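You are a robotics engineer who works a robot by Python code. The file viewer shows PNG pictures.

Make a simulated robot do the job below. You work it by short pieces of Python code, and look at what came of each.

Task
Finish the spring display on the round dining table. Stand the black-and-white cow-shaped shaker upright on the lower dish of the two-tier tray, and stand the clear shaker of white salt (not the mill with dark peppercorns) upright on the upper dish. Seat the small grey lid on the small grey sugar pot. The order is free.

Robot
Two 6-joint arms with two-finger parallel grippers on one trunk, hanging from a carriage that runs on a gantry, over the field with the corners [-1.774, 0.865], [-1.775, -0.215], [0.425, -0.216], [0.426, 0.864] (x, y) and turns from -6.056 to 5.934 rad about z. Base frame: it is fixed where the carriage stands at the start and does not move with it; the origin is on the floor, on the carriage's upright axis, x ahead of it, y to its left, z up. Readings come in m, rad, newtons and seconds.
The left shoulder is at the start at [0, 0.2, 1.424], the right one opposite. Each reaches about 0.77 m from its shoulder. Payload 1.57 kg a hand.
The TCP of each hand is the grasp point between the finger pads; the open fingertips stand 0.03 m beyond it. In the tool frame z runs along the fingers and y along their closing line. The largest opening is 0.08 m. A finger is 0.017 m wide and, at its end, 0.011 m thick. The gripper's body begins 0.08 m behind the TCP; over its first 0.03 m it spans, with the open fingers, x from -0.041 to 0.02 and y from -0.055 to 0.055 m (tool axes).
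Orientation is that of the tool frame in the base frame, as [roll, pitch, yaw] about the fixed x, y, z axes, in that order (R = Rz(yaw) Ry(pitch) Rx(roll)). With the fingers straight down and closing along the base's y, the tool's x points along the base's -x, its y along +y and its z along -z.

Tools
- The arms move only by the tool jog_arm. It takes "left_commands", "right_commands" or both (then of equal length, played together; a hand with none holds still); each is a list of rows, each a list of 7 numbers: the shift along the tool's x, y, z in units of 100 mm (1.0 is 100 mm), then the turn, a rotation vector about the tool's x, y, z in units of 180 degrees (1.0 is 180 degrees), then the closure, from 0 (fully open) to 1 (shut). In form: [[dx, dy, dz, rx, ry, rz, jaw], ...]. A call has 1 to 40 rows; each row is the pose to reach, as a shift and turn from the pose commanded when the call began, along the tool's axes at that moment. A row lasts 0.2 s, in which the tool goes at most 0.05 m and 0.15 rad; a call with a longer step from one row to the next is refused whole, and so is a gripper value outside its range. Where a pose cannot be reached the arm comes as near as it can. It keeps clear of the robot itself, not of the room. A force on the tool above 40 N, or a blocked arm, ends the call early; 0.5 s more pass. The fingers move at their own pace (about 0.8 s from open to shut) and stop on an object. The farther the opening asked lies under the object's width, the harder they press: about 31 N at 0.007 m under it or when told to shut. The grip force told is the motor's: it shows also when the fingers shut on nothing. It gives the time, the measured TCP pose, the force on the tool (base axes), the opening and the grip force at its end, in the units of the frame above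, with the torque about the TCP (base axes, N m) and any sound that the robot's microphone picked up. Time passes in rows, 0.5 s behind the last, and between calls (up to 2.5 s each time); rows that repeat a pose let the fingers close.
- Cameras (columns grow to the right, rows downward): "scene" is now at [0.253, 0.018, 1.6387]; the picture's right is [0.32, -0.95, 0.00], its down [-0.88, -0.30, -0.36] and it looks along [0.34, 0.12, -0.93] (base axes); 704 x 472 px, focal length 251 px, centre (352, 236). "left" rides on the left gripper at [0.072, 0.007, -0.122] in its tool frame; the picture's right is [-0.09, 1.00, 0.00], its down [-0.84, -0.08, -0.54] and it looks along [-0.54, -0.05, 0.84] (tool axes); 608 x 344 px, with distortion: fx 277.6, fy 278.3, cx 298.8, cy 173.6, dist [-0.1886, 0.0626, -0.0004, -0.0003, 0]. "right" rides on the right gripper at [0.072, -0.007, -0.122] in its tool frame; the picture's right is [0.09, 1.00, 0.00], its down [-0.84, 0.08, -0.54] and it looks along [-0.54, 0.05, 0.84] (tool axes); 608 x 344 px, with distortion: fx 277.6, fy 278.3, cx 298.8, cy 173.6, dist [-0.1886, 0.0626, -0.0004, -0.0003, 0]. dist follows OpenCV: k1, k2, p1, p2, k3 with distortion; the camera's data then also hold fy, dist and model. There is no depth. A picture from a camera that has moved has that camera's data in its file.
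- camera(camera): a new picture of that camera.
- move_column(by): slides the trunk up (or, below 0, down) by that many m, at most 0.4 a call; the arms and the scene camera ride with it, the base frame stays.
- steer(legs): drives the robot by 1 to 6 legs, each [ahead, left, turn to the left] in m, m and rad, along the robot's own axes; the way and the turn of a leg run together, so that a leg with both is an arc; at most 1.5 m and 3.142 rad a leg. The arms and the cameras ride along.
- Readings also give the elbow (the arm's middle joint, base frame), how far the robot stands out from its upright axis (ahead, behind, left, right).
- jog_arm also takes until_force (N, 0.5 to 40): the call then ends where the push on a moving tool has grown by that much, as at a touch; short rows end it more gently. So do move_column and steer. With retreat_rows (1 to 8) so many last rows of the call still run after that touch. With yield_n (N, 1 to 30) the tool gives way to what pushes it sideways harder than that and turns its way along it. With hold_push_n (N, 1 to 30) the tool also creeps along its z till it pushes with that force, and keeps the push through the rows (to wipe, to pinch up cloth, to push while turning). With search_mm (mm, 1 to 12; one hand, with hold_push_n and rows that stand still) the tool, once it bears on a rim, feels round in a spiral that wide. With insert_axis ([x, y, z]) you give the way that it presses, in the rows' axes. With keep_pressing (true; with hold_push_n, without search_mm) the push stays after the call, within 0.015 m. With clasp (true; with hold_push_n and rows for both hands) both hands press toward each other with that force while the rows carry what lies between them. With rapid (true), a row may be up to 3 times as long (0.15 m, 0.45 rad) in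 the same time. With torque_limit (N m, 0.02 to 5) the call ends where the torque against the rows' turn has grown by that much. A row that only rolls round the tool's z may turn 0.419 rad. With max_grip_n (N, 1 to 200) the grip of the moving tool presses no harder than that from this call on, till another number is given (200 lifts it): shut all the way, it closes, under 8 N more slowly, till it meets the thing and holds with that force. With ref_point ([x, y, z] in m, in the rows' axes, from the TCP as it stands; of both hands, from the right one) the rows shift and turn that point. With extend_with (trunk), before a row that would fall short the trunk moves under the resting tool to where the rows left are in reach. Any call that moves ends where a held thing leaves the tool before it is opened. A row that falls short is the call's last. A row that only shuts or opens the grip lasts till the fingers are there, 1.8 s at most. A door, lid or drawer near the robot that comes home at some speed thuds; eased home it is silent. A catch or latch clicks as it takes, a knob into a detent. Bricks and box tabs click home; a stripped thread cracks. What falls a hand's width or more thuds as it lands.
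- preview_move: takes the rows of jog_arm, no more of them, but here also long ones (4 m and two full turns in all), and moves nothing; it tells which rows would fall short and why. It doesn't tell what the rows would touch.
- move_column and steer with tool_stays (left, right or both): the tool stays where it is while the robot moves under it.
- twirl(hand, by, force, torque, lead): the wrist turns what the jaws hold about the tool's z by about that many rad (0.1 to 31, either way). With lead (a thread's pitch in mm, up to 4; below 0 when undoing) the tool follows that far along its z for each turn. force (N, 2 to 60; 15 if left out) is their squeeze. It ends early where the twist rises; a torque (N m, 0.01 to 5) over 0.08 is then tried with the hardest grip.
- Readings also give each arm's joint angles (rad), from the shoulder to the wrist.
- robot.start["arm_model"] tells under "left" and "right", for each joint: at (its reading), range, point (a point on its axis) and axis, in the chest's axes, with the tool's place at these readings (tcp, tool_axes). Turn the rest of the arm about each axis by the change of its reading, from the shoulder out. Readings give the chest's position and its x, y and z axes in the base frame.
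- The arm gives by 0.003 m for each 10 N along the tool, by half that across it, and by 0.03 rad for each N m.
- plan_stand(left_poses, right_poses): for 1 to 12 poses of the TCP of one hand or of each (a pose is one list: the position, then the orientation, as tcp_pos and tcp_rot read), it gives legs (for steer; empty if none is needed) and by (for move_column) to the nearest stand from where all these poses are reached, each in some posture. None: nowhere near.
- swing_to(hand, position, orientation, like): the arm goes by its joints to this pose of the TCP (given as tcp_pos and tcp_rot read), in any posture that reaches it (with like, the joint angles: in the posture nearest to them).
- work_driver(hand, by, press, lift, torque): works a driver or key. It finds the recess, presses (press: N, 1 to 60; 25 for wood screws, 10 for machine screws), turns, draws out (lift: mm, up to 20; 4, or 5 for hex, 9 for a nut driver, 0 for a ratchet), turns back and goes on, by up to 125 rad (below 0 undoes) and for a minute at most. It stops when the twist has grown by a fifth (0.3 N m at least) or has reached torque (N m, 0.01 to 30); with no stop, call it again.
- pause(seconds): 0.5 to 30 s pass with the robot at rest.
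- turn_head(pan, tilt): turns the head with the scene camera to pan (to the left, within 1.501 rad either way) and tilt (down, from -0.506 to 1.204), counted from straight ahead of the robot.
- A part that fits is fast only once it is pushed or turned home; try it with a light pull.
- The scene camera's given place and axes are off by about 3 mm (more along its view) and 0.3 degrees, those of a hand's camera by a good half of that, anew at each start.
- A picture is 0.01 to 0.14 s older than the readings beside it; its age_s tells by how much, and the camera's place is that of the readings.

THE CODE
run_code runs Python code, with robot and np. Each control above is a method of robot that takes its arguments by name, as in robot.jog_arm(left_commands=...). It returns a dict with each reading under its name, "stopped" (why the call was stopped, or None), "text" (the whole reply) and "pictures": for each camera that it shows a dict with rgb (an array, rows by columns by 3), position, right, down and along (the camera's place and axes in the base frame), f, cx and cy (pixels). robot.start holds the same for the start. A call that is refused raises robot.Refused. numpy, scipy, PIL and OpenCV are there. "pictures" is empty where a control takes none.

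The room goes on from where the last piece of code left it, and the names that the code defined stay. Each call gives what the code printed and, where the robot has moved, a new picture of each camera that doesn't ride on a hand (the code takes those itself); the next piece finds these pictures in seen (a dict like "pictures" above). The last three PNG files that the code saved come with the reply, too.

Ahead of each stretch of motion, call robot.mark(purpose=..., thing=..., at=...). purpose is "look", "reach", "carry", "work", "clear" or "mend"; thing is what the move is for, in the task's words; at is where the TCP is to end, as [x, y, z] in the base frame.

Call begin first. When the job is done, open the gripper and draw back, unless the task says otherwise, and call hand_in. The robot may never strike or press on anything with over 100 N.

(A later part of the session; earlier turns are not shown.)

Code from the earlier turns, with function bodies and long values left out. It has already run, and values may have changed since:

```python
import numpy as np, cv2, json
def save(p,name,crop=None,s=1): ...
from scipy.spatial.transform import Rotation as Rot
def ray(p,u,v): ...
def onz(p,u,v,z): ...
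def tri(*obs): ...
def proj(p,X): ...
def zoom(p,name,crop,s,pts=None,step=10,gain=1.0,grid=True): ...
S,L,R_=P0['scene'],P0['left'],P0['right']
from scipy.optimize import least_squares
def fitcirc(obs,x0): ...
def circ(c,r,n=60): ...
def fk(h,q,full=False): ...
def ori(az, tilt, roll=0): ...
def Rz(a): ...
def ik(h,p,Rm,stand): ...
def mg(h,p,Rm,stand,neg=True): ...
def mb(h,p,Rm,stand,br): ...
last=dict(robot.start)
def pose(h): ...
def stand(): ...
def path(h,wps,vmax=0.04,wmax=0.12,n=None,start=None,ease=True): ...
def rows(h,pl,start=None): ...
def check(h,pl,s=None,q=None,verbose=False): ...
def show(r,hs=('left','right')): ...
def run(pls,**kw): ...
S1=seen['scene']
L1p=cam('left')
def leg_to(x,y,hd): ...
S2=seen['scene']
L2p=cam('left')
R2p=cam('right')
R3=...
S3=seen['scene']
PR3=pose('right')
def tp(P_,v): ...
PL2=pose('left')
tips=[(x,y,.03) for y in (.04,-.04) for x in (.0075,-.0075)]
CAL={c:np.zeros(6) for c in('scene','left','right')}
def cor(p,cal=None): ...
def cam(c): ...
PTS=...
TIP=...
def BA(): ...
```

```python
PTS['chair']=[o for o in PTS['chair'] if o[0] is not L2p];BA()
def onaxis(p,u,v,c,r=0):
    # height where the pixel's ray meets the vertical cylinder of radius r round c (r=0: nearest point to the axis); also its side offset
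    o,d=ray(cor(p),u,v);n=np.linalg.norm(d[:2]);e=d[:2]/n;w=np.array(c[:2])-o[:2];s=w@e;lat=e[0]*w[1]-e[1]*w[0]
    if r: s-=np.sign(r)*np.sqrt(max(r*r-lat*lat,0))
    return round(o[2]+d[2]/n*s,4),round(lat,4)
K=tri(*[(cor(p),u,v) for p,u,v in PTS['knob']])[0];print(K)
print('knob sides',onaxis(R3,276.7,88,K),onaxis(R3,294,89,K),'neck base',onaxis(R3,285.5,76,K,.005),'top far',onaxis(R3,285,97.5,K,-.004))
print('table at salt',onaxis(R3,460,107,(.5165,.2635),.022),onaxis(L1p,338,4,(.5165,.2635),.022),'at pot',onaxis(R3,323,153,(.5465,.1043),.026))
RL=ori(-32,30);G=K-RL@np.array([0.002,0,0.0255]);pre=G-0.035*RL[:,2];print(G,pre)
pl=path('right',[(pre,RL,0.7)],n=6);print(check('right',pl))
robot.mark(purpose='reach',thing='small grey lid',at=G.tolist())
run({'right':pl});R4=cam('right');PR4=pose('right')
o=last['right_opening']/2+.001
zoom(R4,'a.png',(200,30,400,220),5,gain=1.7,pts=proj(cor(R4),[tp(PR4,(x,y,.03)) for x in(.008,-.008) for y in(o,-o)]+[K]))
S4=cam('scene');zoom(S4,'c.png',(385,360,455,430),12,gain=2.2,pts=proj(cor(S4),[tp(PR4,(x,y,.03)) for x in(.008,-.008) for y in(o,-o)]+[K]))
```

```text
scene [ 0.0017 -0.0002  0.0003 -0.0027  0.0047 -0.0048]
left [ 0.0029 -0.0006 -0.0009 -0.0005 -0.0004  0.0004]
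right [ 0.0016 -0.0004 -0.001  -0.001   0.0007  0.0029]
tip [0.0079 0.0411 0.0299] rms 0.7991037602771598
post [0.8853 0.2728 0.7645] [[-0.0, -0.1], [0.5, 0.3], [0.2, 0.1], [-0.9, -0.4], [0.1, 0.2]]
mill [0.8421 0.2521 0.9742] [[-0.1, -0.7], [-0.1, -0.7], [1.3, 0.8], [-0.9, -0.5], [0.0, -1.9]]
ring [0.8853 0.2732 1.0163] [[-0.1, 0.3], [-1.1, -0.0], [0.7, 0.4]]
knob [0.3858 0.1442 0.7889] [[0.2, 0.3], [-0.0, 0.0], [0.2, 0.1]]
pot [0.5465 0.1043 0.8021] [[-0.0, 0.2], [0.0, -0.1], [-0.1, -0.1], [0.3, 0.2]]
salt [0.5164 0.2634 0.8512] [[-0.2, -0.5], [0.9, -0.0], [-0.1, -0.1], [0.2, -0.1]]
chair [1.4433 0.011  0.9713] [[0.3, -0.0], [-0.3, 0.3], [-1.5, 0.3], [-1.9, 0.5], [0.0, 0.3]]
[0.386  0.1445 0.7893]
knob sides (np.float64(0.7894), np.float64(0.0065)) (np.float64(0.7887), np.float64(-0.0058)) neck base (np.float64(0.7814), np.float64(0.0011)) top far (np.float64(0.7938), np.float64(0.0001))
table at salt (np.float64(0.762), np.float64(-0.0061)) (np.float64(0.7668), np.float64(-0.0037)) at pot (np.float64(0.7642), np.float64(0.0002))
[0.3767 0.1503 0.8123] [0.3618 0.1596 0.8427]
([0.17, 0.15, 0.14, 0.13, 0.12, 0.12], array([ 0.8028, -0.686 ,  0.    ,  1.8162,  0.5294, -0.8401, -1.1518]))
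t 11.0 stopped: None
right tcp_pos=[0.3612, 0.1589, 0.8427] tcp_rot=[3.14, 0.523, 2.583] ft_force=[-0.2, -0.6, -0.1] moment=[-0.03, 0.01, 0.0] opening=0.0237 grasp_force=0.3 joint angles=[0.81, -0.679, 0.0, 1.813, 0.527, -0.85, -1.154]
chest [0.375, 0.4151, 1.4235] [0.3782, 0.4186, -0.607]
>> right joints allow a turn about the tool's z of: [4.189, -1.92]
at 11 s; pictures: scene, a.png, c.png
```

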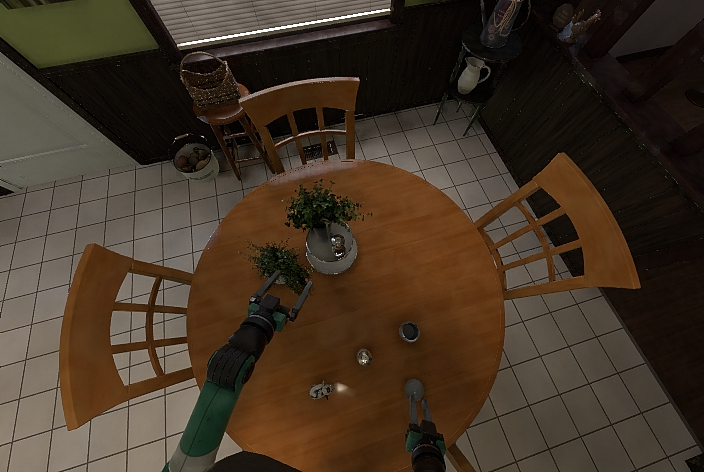

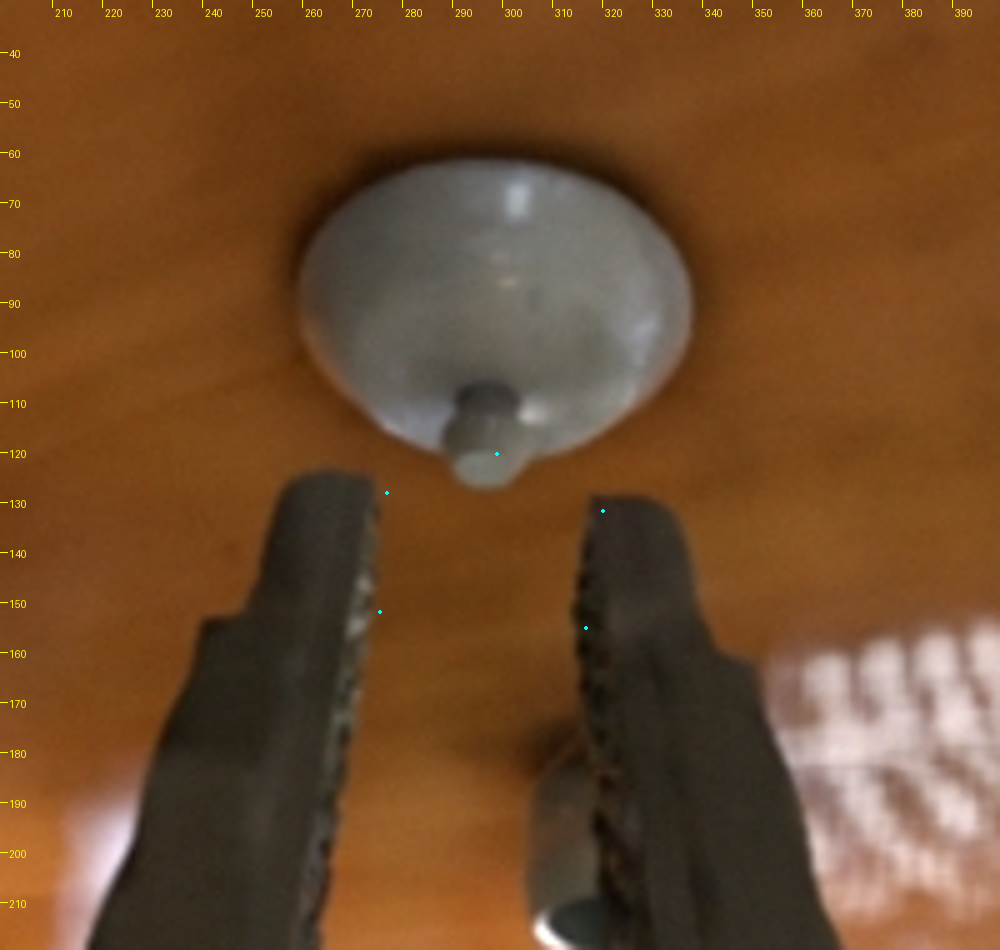

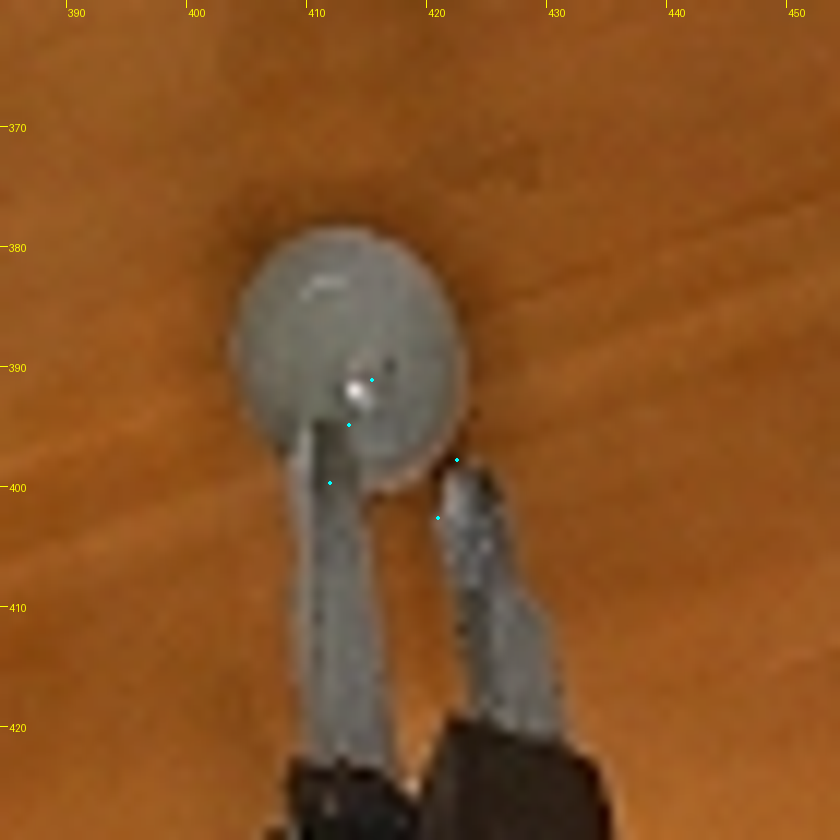

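```python
R5=cam('right')
for p,P_ in ((R3,PR3),(R4,PR4),(R5,PR4)):
    print(P_[1].T@(p['position']-P_[0]),P_[1].T@p['along'],P_[1].T@p['right'],p['cx'],p['cy'],p['age_s'],p['rgb'].shape)
g=lambda p,c:cv2.cvtColor(np.asarray(p['rgb']).astype(np.uint8),cv2.COLOR_RGB2GRAY)[c[1]:c[3],c[0]:c[2]].astype(np.float32)
def shift(a,b,c,m=8):
    T=g(a,c);I=g(b,(c[0]-m,c[1]-m,c[2]+m,c[3]+m));M=cv2.matchTemplate(I,T,cv2.TM_CCOEFF_NORMED);y,x=np.unravel_index(M.argmax(),M.shape);return x-m,y-m,round(float(M.max()),2)
print(shift(R4,R5,(250,50,345,125)),shift(R3,R4,(130,278,230,310)),shift(R3,R5,(365,290,455,318)),shift(R_,R3,(365,290,455,318)))
zoom(R5,'a.png',(0,0,608,344),2,step=50,gain=1.5)
```

```text
[ 0.0723 -0.0062 -0.1226] [-0.5387  0.05    0.841 ] [ 0.0921  0.9957 -0.0003] 298.8 173.6 0.028 (344, 608, 3)
[ 0.0736 -0.0074 -0.1209] [-0.5386  0.0478  0.8412] [0.0903 0.9959 0.0011] 298.8 173.6 0.038 (344, 608, 3)
[ 0.0736 -0.0074 -0.1209] [-0.5386  0.0478  0.8412] [0.0903 0.9959 0.0011] 298.8 173.6 0.038 (344, 608, 3)
(np.int64(0), np.int64(0), 1.0) (np.int64(0), np.int64(0), 0.96) (np.int64(0), np.int64(0), 0.97) (np.int64(0), np.int64(0), 0.73)
at 11 s; pictures: a.png
```

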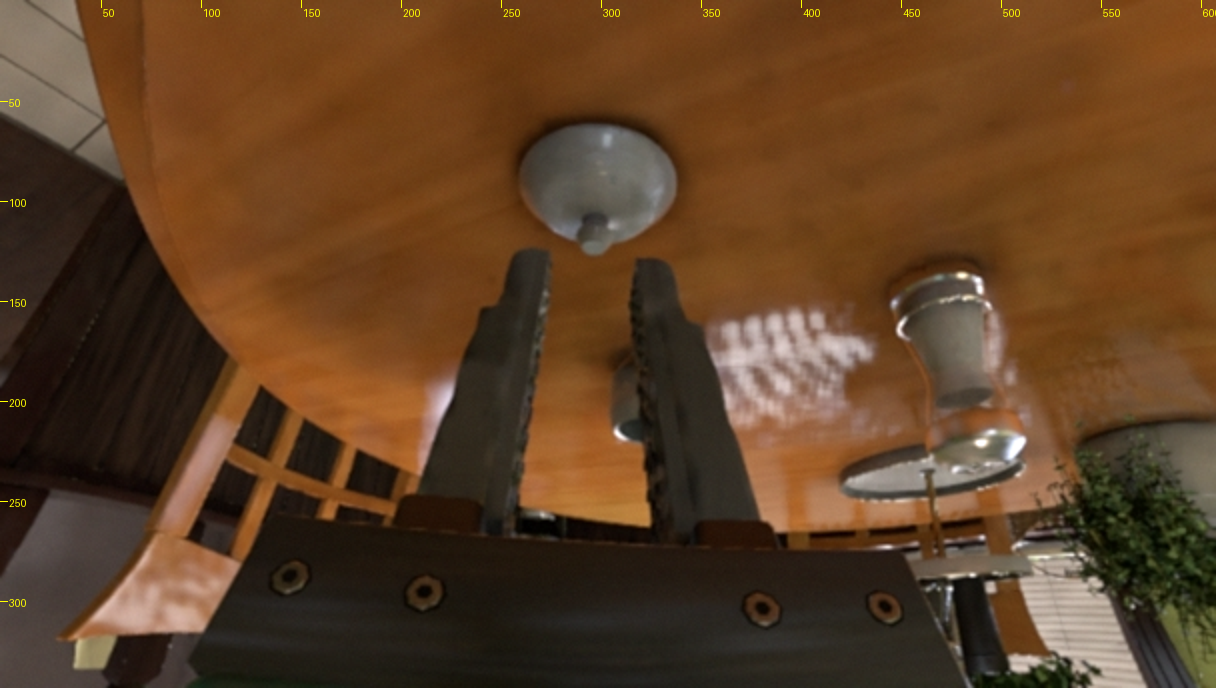

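```python
def intool(p,P_):
    q=cor(p);q['position']=P_[1].T@(q['position']-P_[0])
    for k in('right','down','along'): q[k]=P_[1].T@q[k]
    return q
CT={'right':intool(R3,PR3),'left':intool(L2p,PL2)}
def hc(h):
    # hand picture, placed by the TCP reading and the calibrated mount
    p=cam(h);P_=pose(h);q=dict(CT[h]);q['rgb']=p['rgb'];q['position']=tp(P_,CT[h]['position'])
    for k in('right','down','along'): q[k]=P_[1]@CT[h][k]
    q['P']=P_;q['raw']=p;return q
robot.mark(purpose='reach',thing='small grey lid',at=G.tolist())
pl=path('right',[(G,RL,0.7)],n=5)+[(G,RL,0.7),(G,RL,1.0),(G,RL,1.0)]
run({'right':pl},max_grip_n=18)
R6=hc('right');zoom(R6,'a.png',(200,30,400,220),5,gain=1.7,pts=proj(R6,[K]))
```

```text
t 13.6 stopped: None
right tcp_pos=[0.3753, 0.1499, 0.8117] tcp_rot=[-3.133, 0.525, 2.587] ft_force=[1.1, 0.6, 0.0] moment=[0.01, 0.0, -0.01] opening=0.0108 grasp_force=16.0 joint angles=[0.487, -0.59, 0.0, 1.641, 0.436, -0.634, -0.838]
chest [0.375, 0.4151, 1.4235] [0.3782, 0.4186, -0.607]
>> right joints allow a turn about the tool's z of: [3.84, -2.094]
at 14 s; pictures: scene, a.png
```

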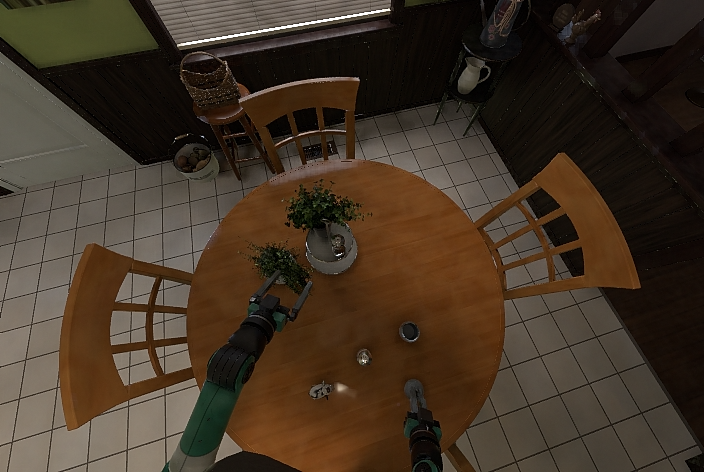

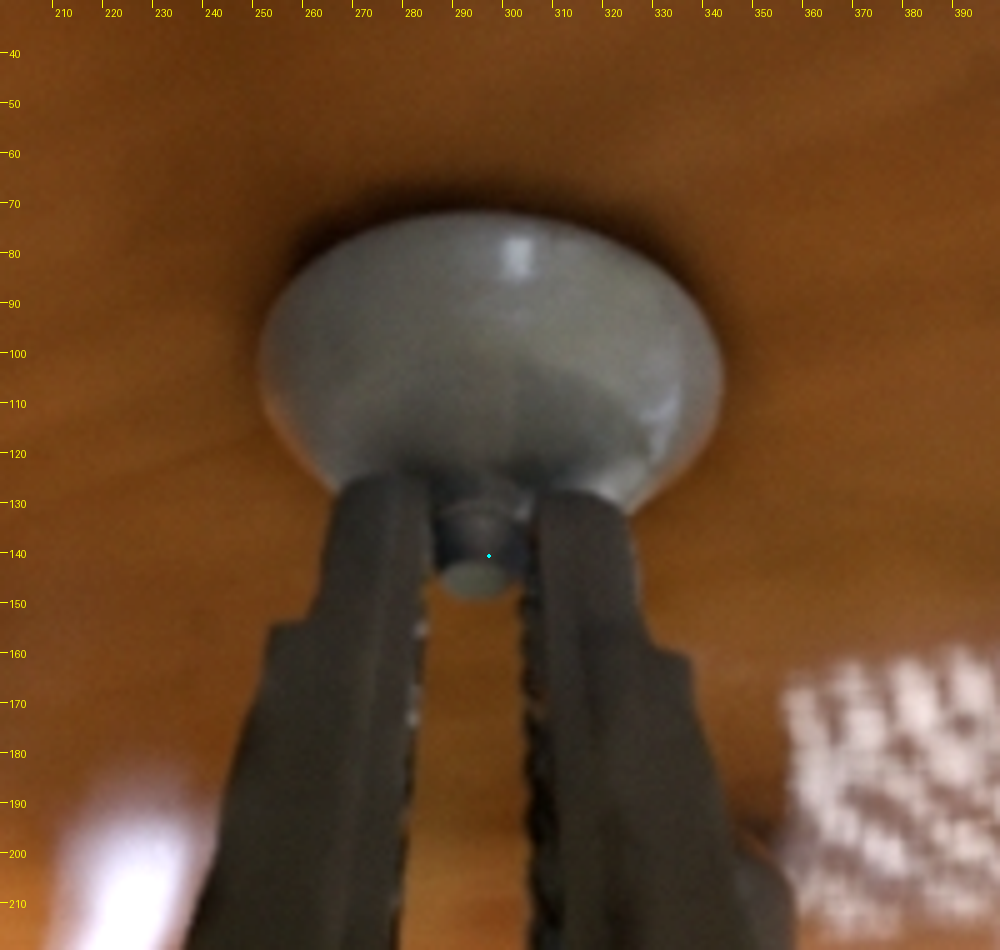

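```python
PG=pose('right');POT=np.array([0.5464,0.1044,0.803])
off=PG[0]-K; print(off)
H=np.array([POT[0]+off[0],POT[1]+off[1],0.870])
pl=path('right',[(PG[0]+[0.003,-0.001,0.025],RL),((0.46,0.128,0.866),RL),(H,RL)],vmax=0.022)
ms,q=check('right',pl);print(ms)
pv=robot.preview_move(right_commands=rows('right',pl));print(pv['text'])
if 'every row' in pv['text']:
    robot.mark(purpose='carry',thing='small grey lid onto the sugar pot',at=[H[0],H[1],0.853])
    run({'right':pl})
    R7=hc('right');zoom(R7,'a.png',(210,0,390,170),6,gain=1.7,pts=proj(R7,circ(POT,.0248,40)))
    S7=cam('scene');zoom(S7,'c.png',(385,305,445,365),14,gain=2.2)
```

```text
[-0.0107  0.0054  0.0224]
[0.31, 0.26, 0.23, 0.22, 0.19, 0.14, 0.09, 0.06, 0.04, 0.02, 0.01, 0.0]
every row is in reach
t 15.6 stopped: stopped in row 8 (right hand): the held thing left the tool; the commanded pose is now the measured one
right tcp_pos=[0.4747, 0.1227, 0.8667] tcp_rot=[-3.139, 0.52, 2.581] ft_force=[-0.5, 0.6, 0.1] moment=[0.01, 0.04, 0.0] opening=0.0 grasp_force=8.1 joint angles=[-0.084, -0.405, 0.0, 1.817, -0.024, -0.894, 0.045]
chest [0.375, 0.4151, 1.4235] [0.3782, 0.4186, -0.607]
>> right joints allow a turn about the tool's z of: [2.967, -2.967]
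>> stopped in row 8 (right hand): the held thing left the tool; the commanded pose is now the measured one
at 16 s; pictures: scene, a.png, c.png
```

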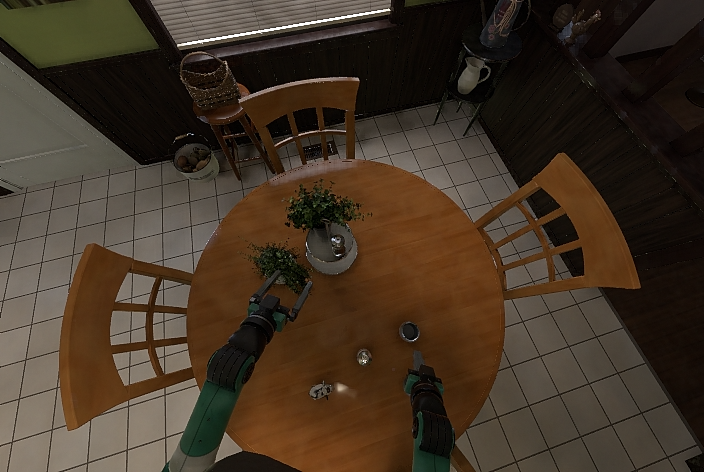

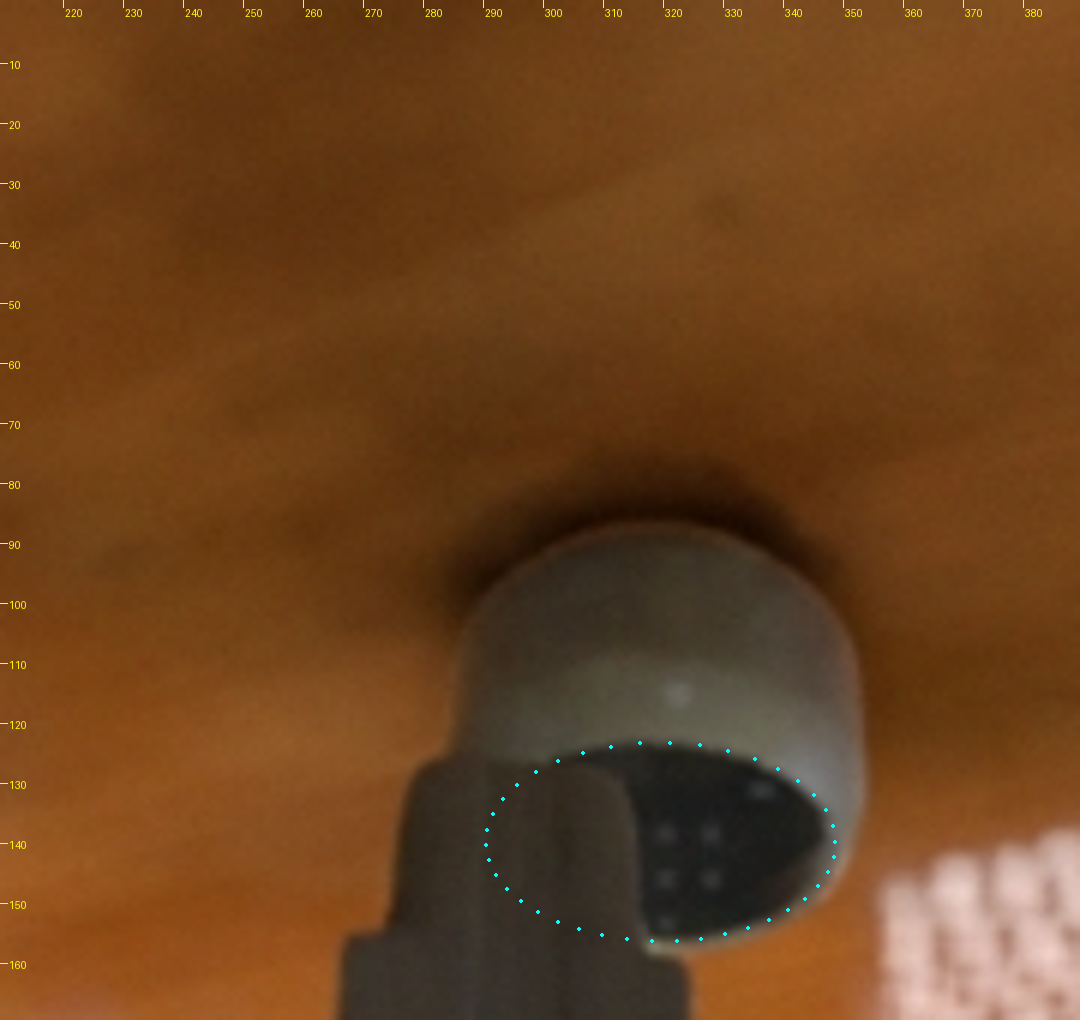

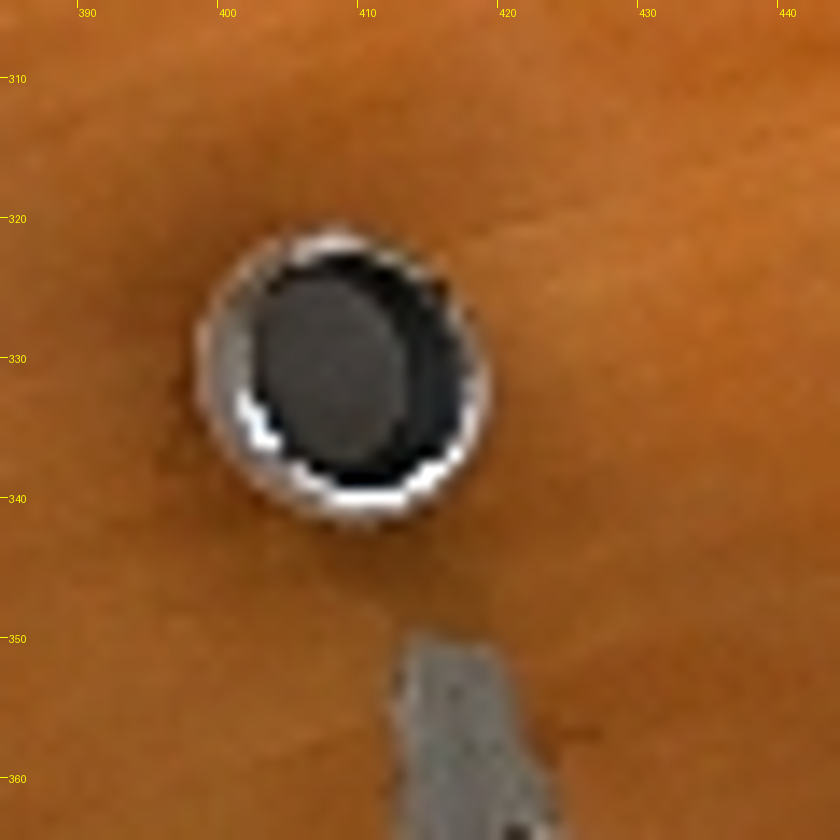

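```python
zoom(S7,'c.png',(380,340,470,430),11,gain=2.4)
zoom(R7,'a.png',(0,0,608,344),2,step=50,gain=1.5)
```

```text
at 16 s; pictures: c.png, a.png
```

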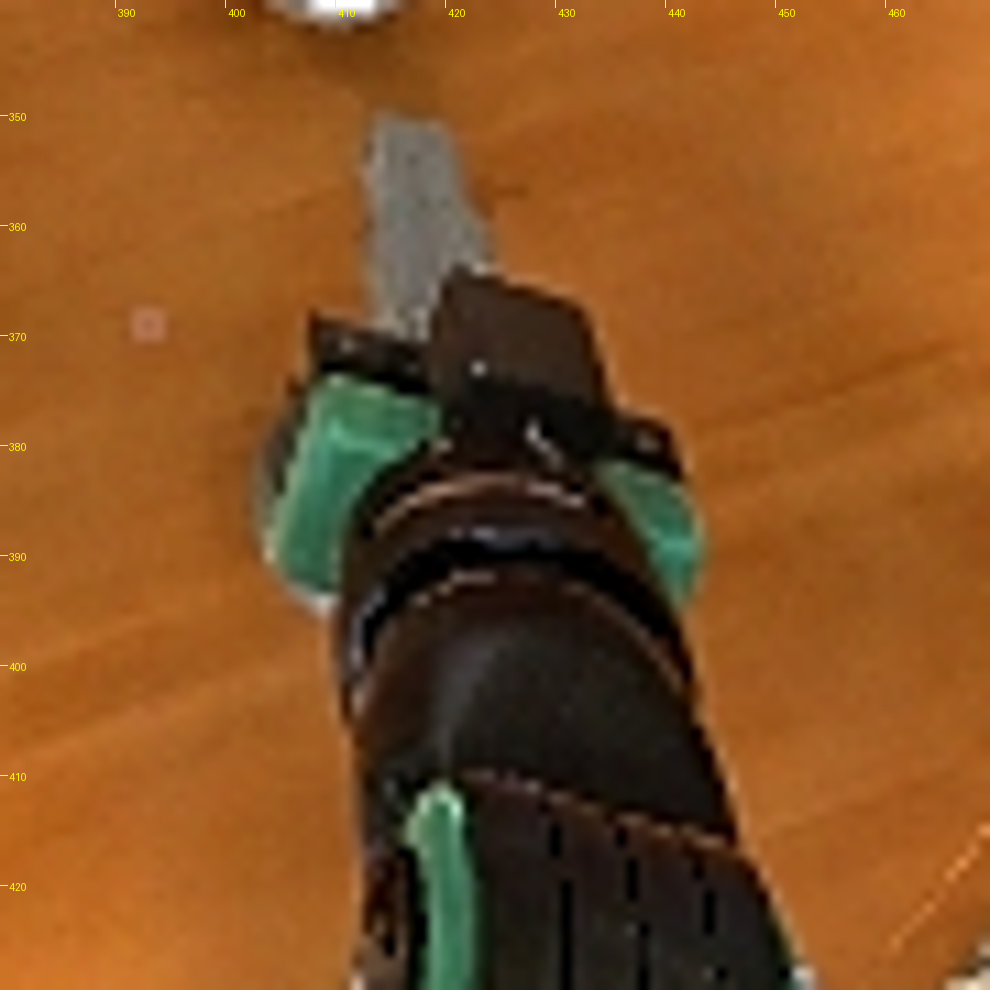

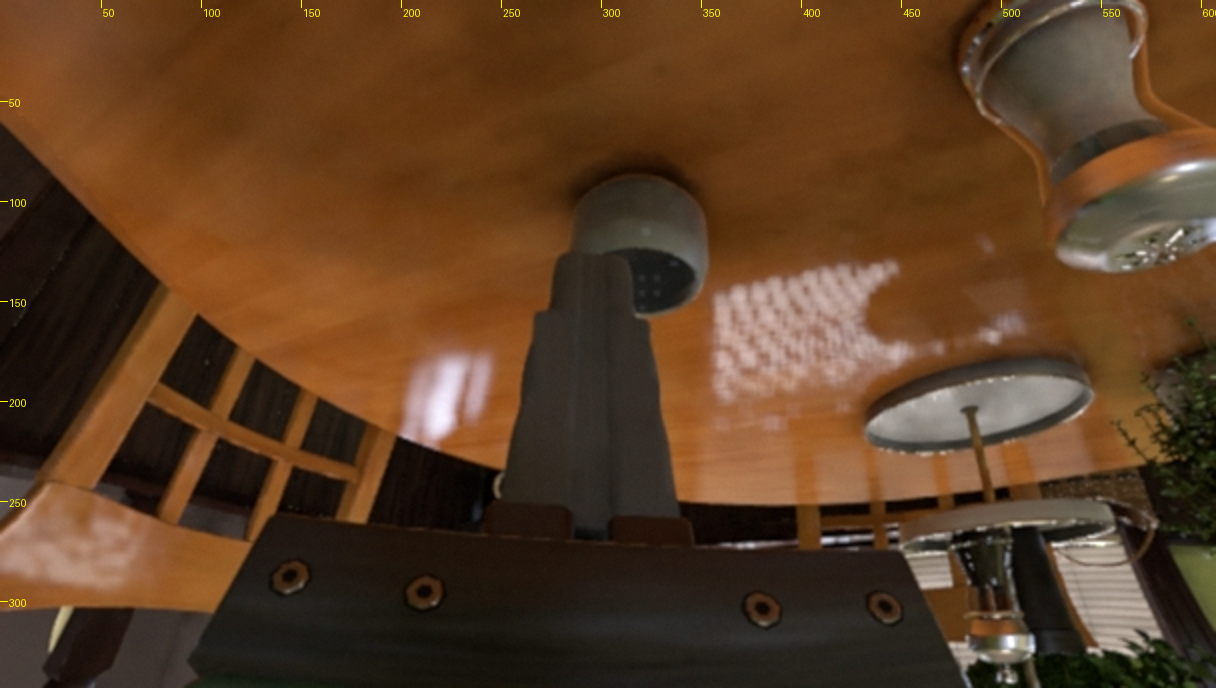

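```python
c=onz(cor(S7),412.3,385,0.7637);print(c)
Kg=np.array([c[0],c[1],K[2]]);pre=Kg-RL@np.array([0.002,0,0.0255])-0.035*RL[:,2]
pl=path('right',[(pre+[0.03,-0.012,0.012],RL,0.7),(pre,RL,0.7)],vmax=0.03);print(check('right',pl))
robot.mark(purpose='mend',thing='small grey lid (slipped back onto the table)',at=pre.tolist())
run({'right':pl});R8=hc('right');S8=cam('scene')
zoom(R8,'a.png',(240,45,360,165),9,gain=1.9,pts=proj(R8,[Kg]))
zoom(S8,'c.png',(385,360,455,430),12,gain=2.2,pts=proj(cor(S8),[Kg]))
```

```text
[0.3977 0.1438 0.7637]
([0.08, 0.13, 0.18, 0.23, 0.25, 0.24], array([ 0.4844, -0.6741,  0.    ,  1.8141,  0.3963, -0.7183, -0.7775]))
t 17.4 stopped: None
right tcp_pos=[0.3747, 0.1607, 0.8431] tcp_rot=[-3.141, 0.52, 2.581] ft_force=[-0.3, -1.2, 0.7] moment=[0.0, -0.01, 0.02] opening=0.0237 grasp_force=0.1 joint angles=[0.421, -0.672, 0.0, 1.819, 0.354, -0.707, -0.689]
chest [0.375, 0.4151, 1.4235] [0.3782, 0.4186, -0.607]
>> right joints allow a turn about the tool's z of: [3.665, -2.269]
at 17 s; pictures: scene, a.png, c.png
```

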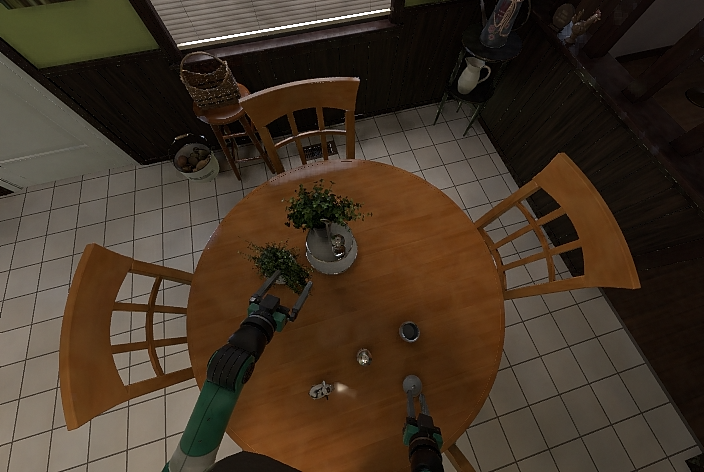

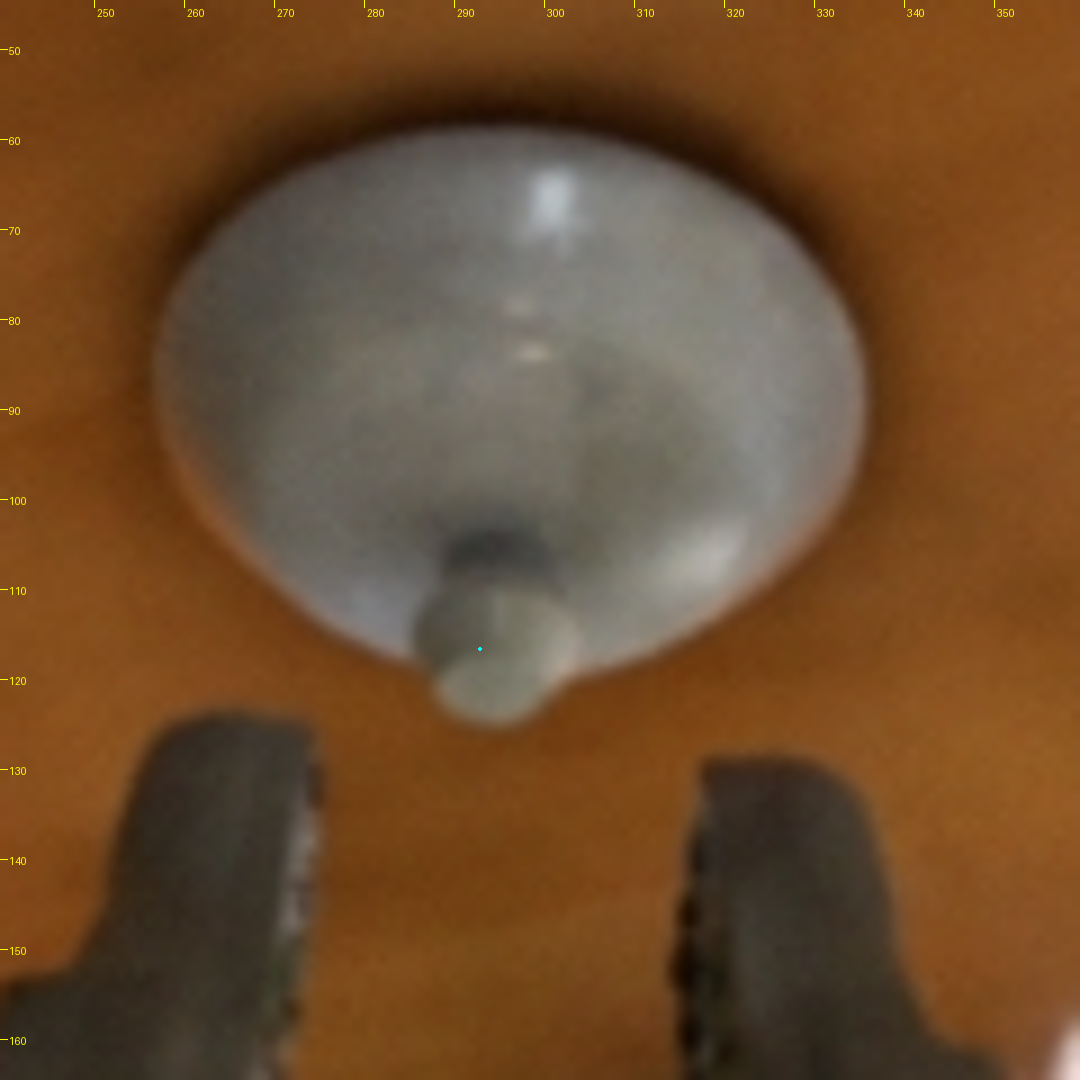

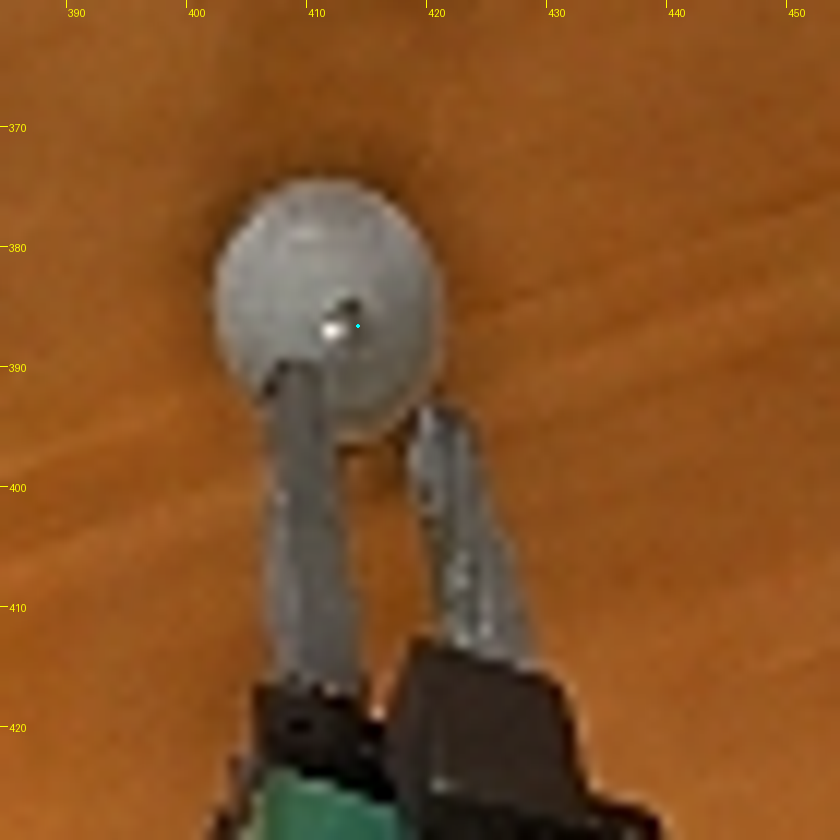

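```python
e8=[(256.5,85),(260,75),(270,65.5),(282,60),(295,58.3),(310,61),(324,68.5),(333,79),(335.8,89)]
e6=[(251.3,100),(255,89),(266,79),(282,73),(297,71.5),(314,74),(330,82),(341,94),(344.2,106)]
f8=fitcirc([(R8,e8),(cor(S8),[(402.3,384),(411,374.3),(421.3,387),(405,377.5),(418,378),(404,391)])],[.398,.145,.7637,.0293]);print(f8)
k8=tri((R8,294.7,115.5),(cor(S8),413.5,386.6));print(k8)
def totool(P_,X): return P_[1].T@(np.array(X)-P_[0])
print('earlier knob in tool',totool(R6['P'],onz(R6,295.5,138,K[2])),totool(R6['P'],K),fitcirc([(R6,e6),(cor(S3),[(404,388),(413,378.3),(423.2,391),(414.5,400.8),(406.5,381),(421,398)])],[.388,.145,.7637,.0293]))
K2=np.r_[(f8[0][:2]+k8[0][:2])/2,k8[0][2]];print(K2)
G2=K2-RL@np.array([0.0025,0,0.0235]);print(G2)
robot.mark(purpose='mend',thing='small grey lid (regrip the knob deeper)',at=G2.tolist())
pl=path('right',[(G2+[0,0,0.004],RL,0.78)],n=6,ease=False)+[(G2+[0,0,dz],RL,0.78) for dz in (0.0025,0.001,0,-0.001,-0.002)]
run({'right':pl},until_force=2.5,max_grip_n=200)
R9=hc('right');zoom(R9,'a.png',(240,55,360,175),9,gain=1.9,pts=proj(R9,[K2]))
```

```text
(array([0.397 , 0.1454, 0.7649, 0.0293]), array([ 0.3, -0.2, -0.4,  0.2,  0.5,  0.1, -0.3, -0.2,  0.3,  0.1,  0.3,
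       -0.4, -0.1, -0.3, -0. ]))
(array([0.3981, 0.1455, 0.7884]), [0.0004, 0.0004])
earlier knob in tool [ 0.0032 -0.      0.0241] [0.0009 0.0012 0.0254] (array([0.3857, 0.1433, 0.7628, 0.0297]), array([ 0.1,  0.1, -0.1, -0.1,  0.1,  0.3, -0.2, -0.3,  0.2,  0.1, -0.1,
       -0.5,  0. ,  0.2,  0. ]))
[0.3976 0.1454 0.7884]
[0.3894 0.1505 0.81  ]
t 20.4 stopped: stopped in row 11 (right hand): the force on the tool changed by as much as was asked; the commanded pose now lies on the row's line, as far along as the tool got
right tcp_pos=[0.3877, 0.1491, 0.8103] tcp_rot=[3.137, 0.527, 2.59] ft_force=[0.0, -0.3, 1.1] moment=[0.02, 0.01, 0.04] opening=0.0178 grasp_force=0.0 joint angles=[0.358, -0.565, 0.0, 1.62, 0.374, -0.597, -0.675]
chest [0.375, 0.4151, 1.4234] [0.3782, 0.4186, -0.607]
>> right joints allow a turn about the tool's z of: [3.665, -2.443]
>> stopped in row 11 (right hand): the force on the tool changed by as much as was asked; the commanded pose now lies on the row's line, as far along as the tool got
at 20 s; pictures: scene, a.png
```

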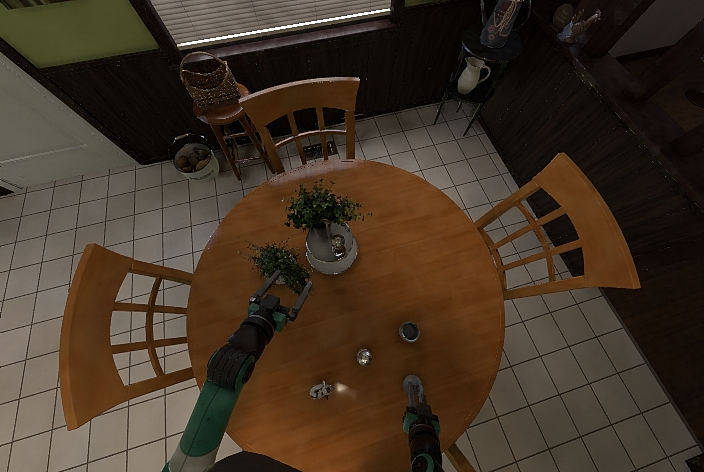

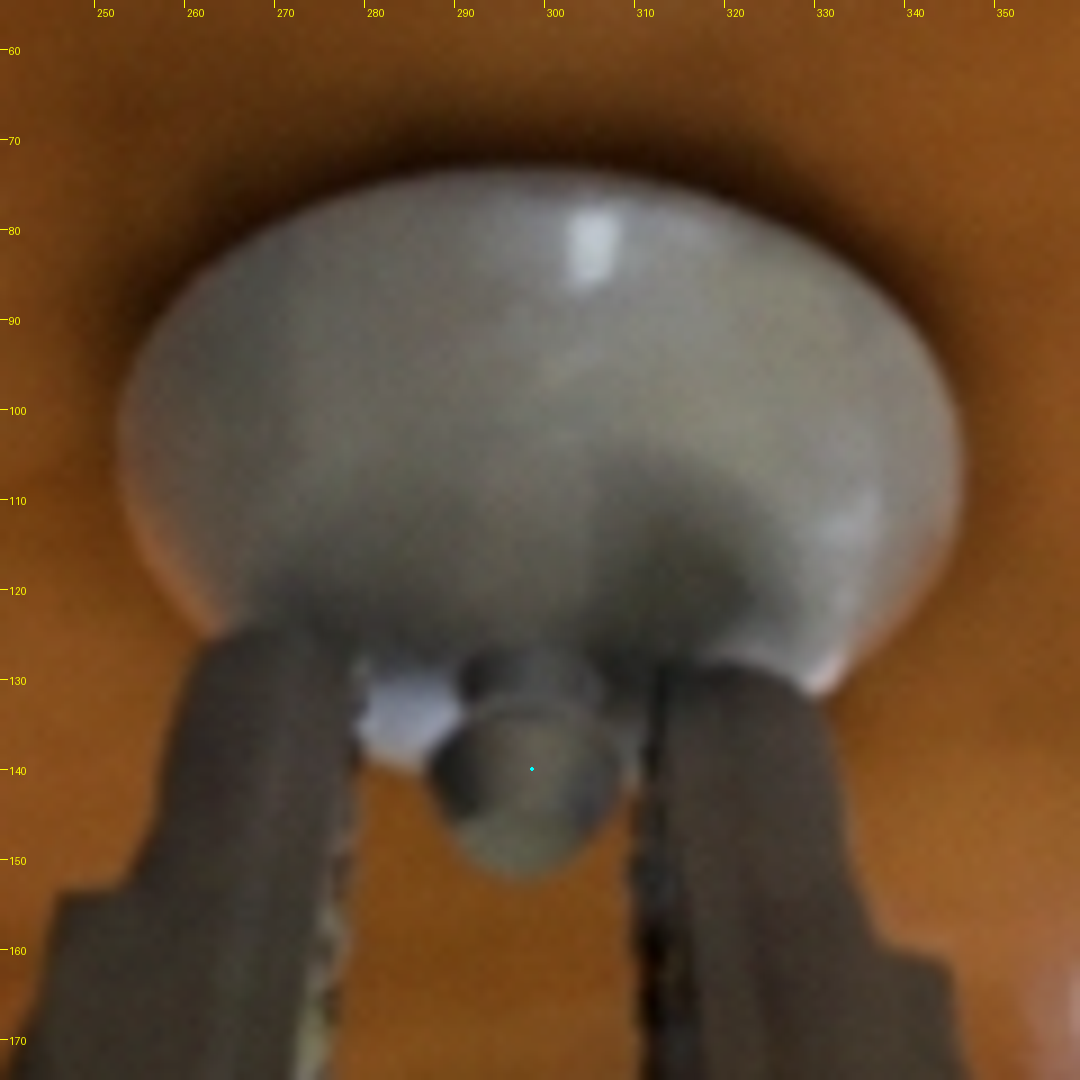

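```python
P_=pose('right');G3=tp(P_,(0,0.0016,0))+[0,0,0.0003];RL3=P_[1]
robot.mark(purpose='mend',thing='small grey lid (regrip and lift)',at=(G3+[0,0,.008]).tolist())
pl=[(G3,RL3,0.78),(G3,RL3,1.0),(G3,RL3,1.0),(G3+[0,0,.003],RL3,1.0),(G3+[0,0,.008],RL3,1.0)]
run({'right':pl})
R10=hc('right');zoom(R10,'a.png',(240,55,360,175),9,gain=1.9,pts=proj(R10,[K2+[0,0,.008]]))
```

```text
t 22.4 stopped: None
right tcp_pos=[0.3873, 0.1503, 0.8188] tcp_rot=[3.137, 0.527, 2.59] ft_force=[0.4, -0.5, -0.1] moment=[-0.02, 0.0, 0.05] opening=0.0103 grasp_force=30.8 joint angles=[0.344, -0.585, 0.0, 1.669, 0.349, -0.621, -0.637]
chest [0.375, 0.4151, 1.4235] [0.3782, 0.4186, -0.607]
>> right joints allow a turn about the tool's z of: [3.665, -2.443]
at 22 s; pictures: scene, a.png
```

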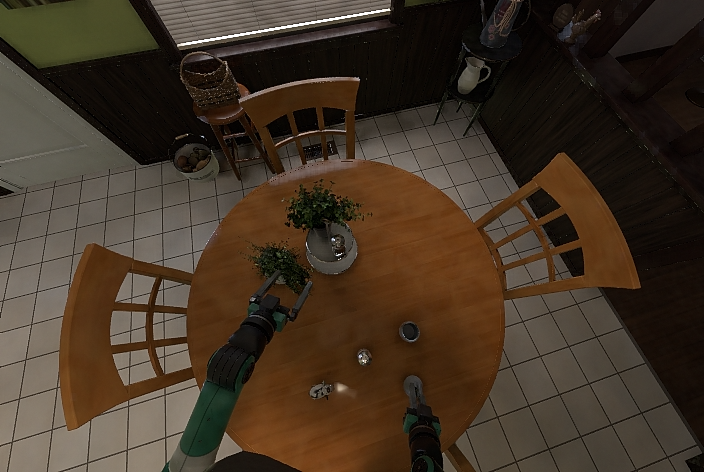

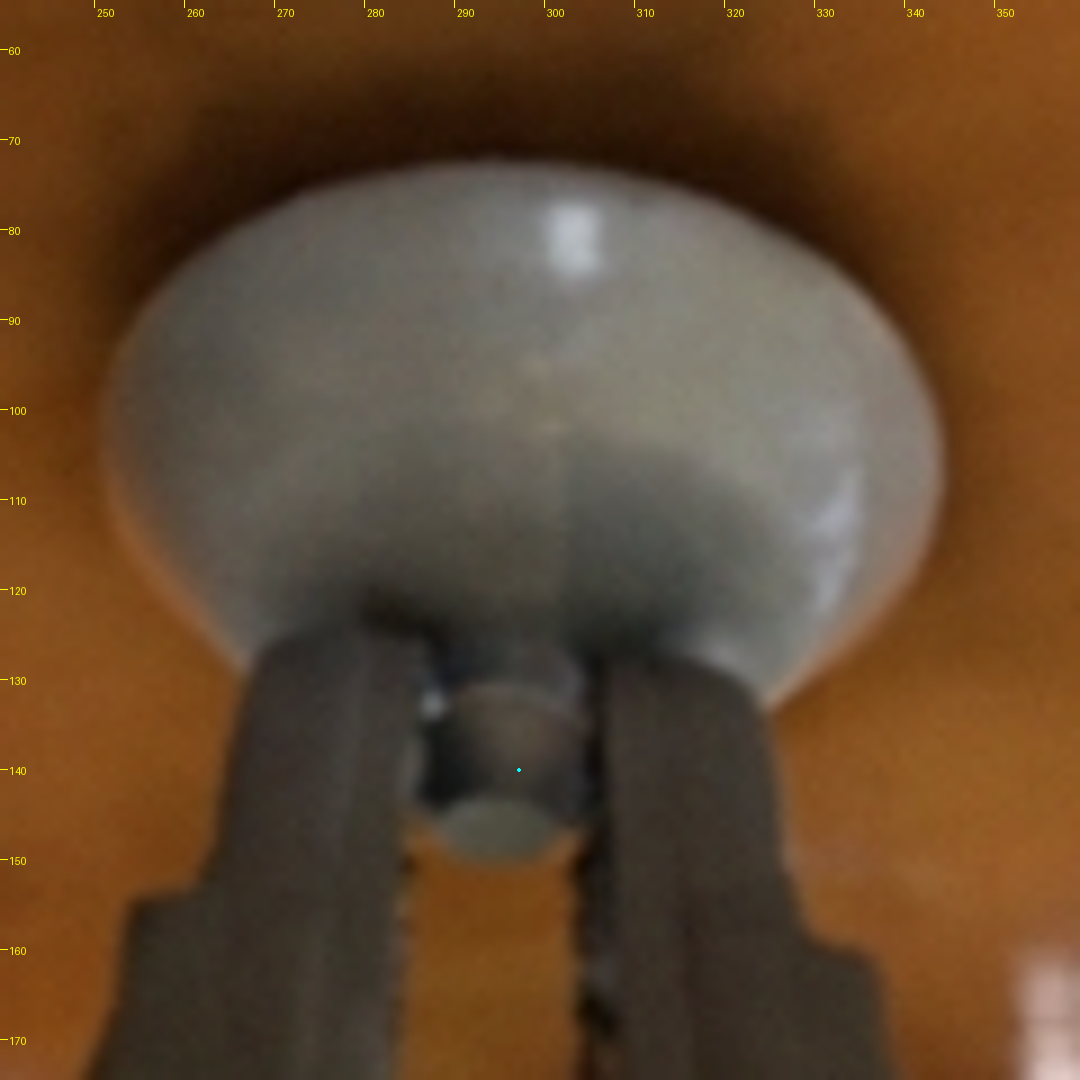

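```python
robot.mark(purpose='carry',thing='small grey lid onto the sugar pot',at=[0.536,0.11,0.852])
pl=path('right',[((0.445,0.135,0.826),RL3)],vmax=0.012)
run({'right':pl})
R11=hc('right');zoom(R11,'a.png',(240,55,360,175),9,gain=1.9);print(shift(R10,R11,(288,125,303,152),4),shift(R10,R11,(250,65,345,115),6))
```

```text
t 24.5 stopped: None
right tcp_pos=[0.4456, 0.1352, 0.8266] tcp_rot=[3.139, 0.529, 2.588] ft_force=[-0.2, 0.4, -0.6] moment=[-0.02, 0.0, -0.02] opening=0.0103 grasp_force=30.9 joint angles=[-0.021, -0.449, 0.0, 1.653, 0.031, -0.677, -0.054]
chest [0.375, 0.4151, 1.4235] [0.3782, 0.4186, -0.607]
>> right joints allow a turn about the tool's z of: [2.967, -2.967]
(np.int64(0), np.int64(0), 0.85) (np.int64(0), np.int64(0), 0.97)
at 24 s; pictures: scene, a.png
```

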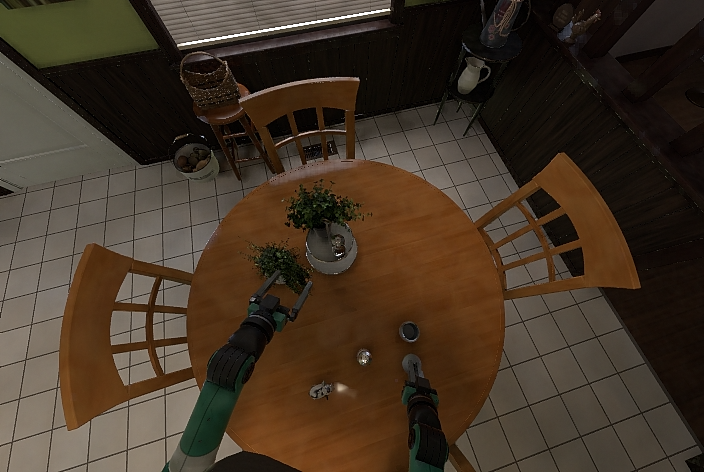

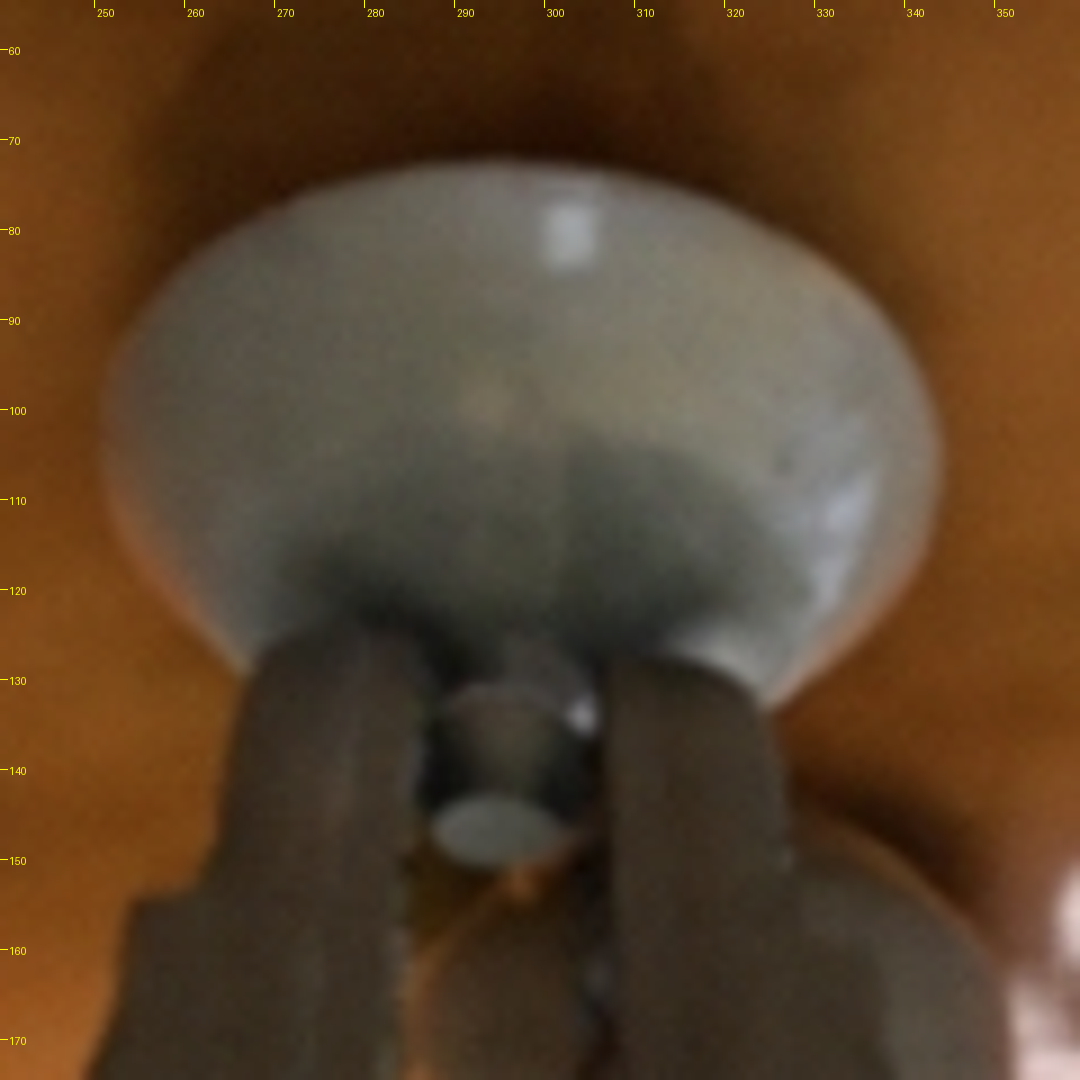

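```python
H=np.array([POT[0]-0.0098,POT[1]+0.0058,0.867])
pl=path('right',[((0.465,0.13,0.862),RL3),((0.495,0.121,0.869),RL3),(H,RL3)],vmax=0.014);print(check('right',pl))
run({'right':pl})
R12=hc('right');zoom(R12,'a.png',(230,0,370,160),7,gain=1.8,pts=proj(R12,circ(POT,.0248,40)))
S12=cam('scene');zoom(S12,'c.png',(385,305,445,365),14,gain=2.2,pts=proj(cor(S12),circ(POT+[0,0,.018],.0293,30)))
```

```text
([0.27, 0.23, 0.18, 0.13, 0.1, 0.07, 0.05, 0.04, 0.03, 0.02, 0.02, 0.02], array([-0.174 , -0.2194,  0.    ,  1.6795, -0.0682, -0.9368,  0.143 ]))
t 27.2 stopped: None
right tcp_pos=[0.5388, 0.11, 0.8649] tcp_rot=[3.139, 0.527, 2.589] ft_force=[-0.4, 0.4, -0.3] moment=[-0.01, 0.03, 0.01] opening=0.0103 grasp_force=30.9 joint angles=[-0.176, -0.209, 0.0, 1.663, -0.072, -0.93, 0.147]
chest [0.375, 0.4151, 1.4235] [0.3782, 0.4186, -0.607]
>> right joints allow a turn about the tool's z of: [2.793, -3.142]
at 27 s; pictures: scene, a.png, c.png
```

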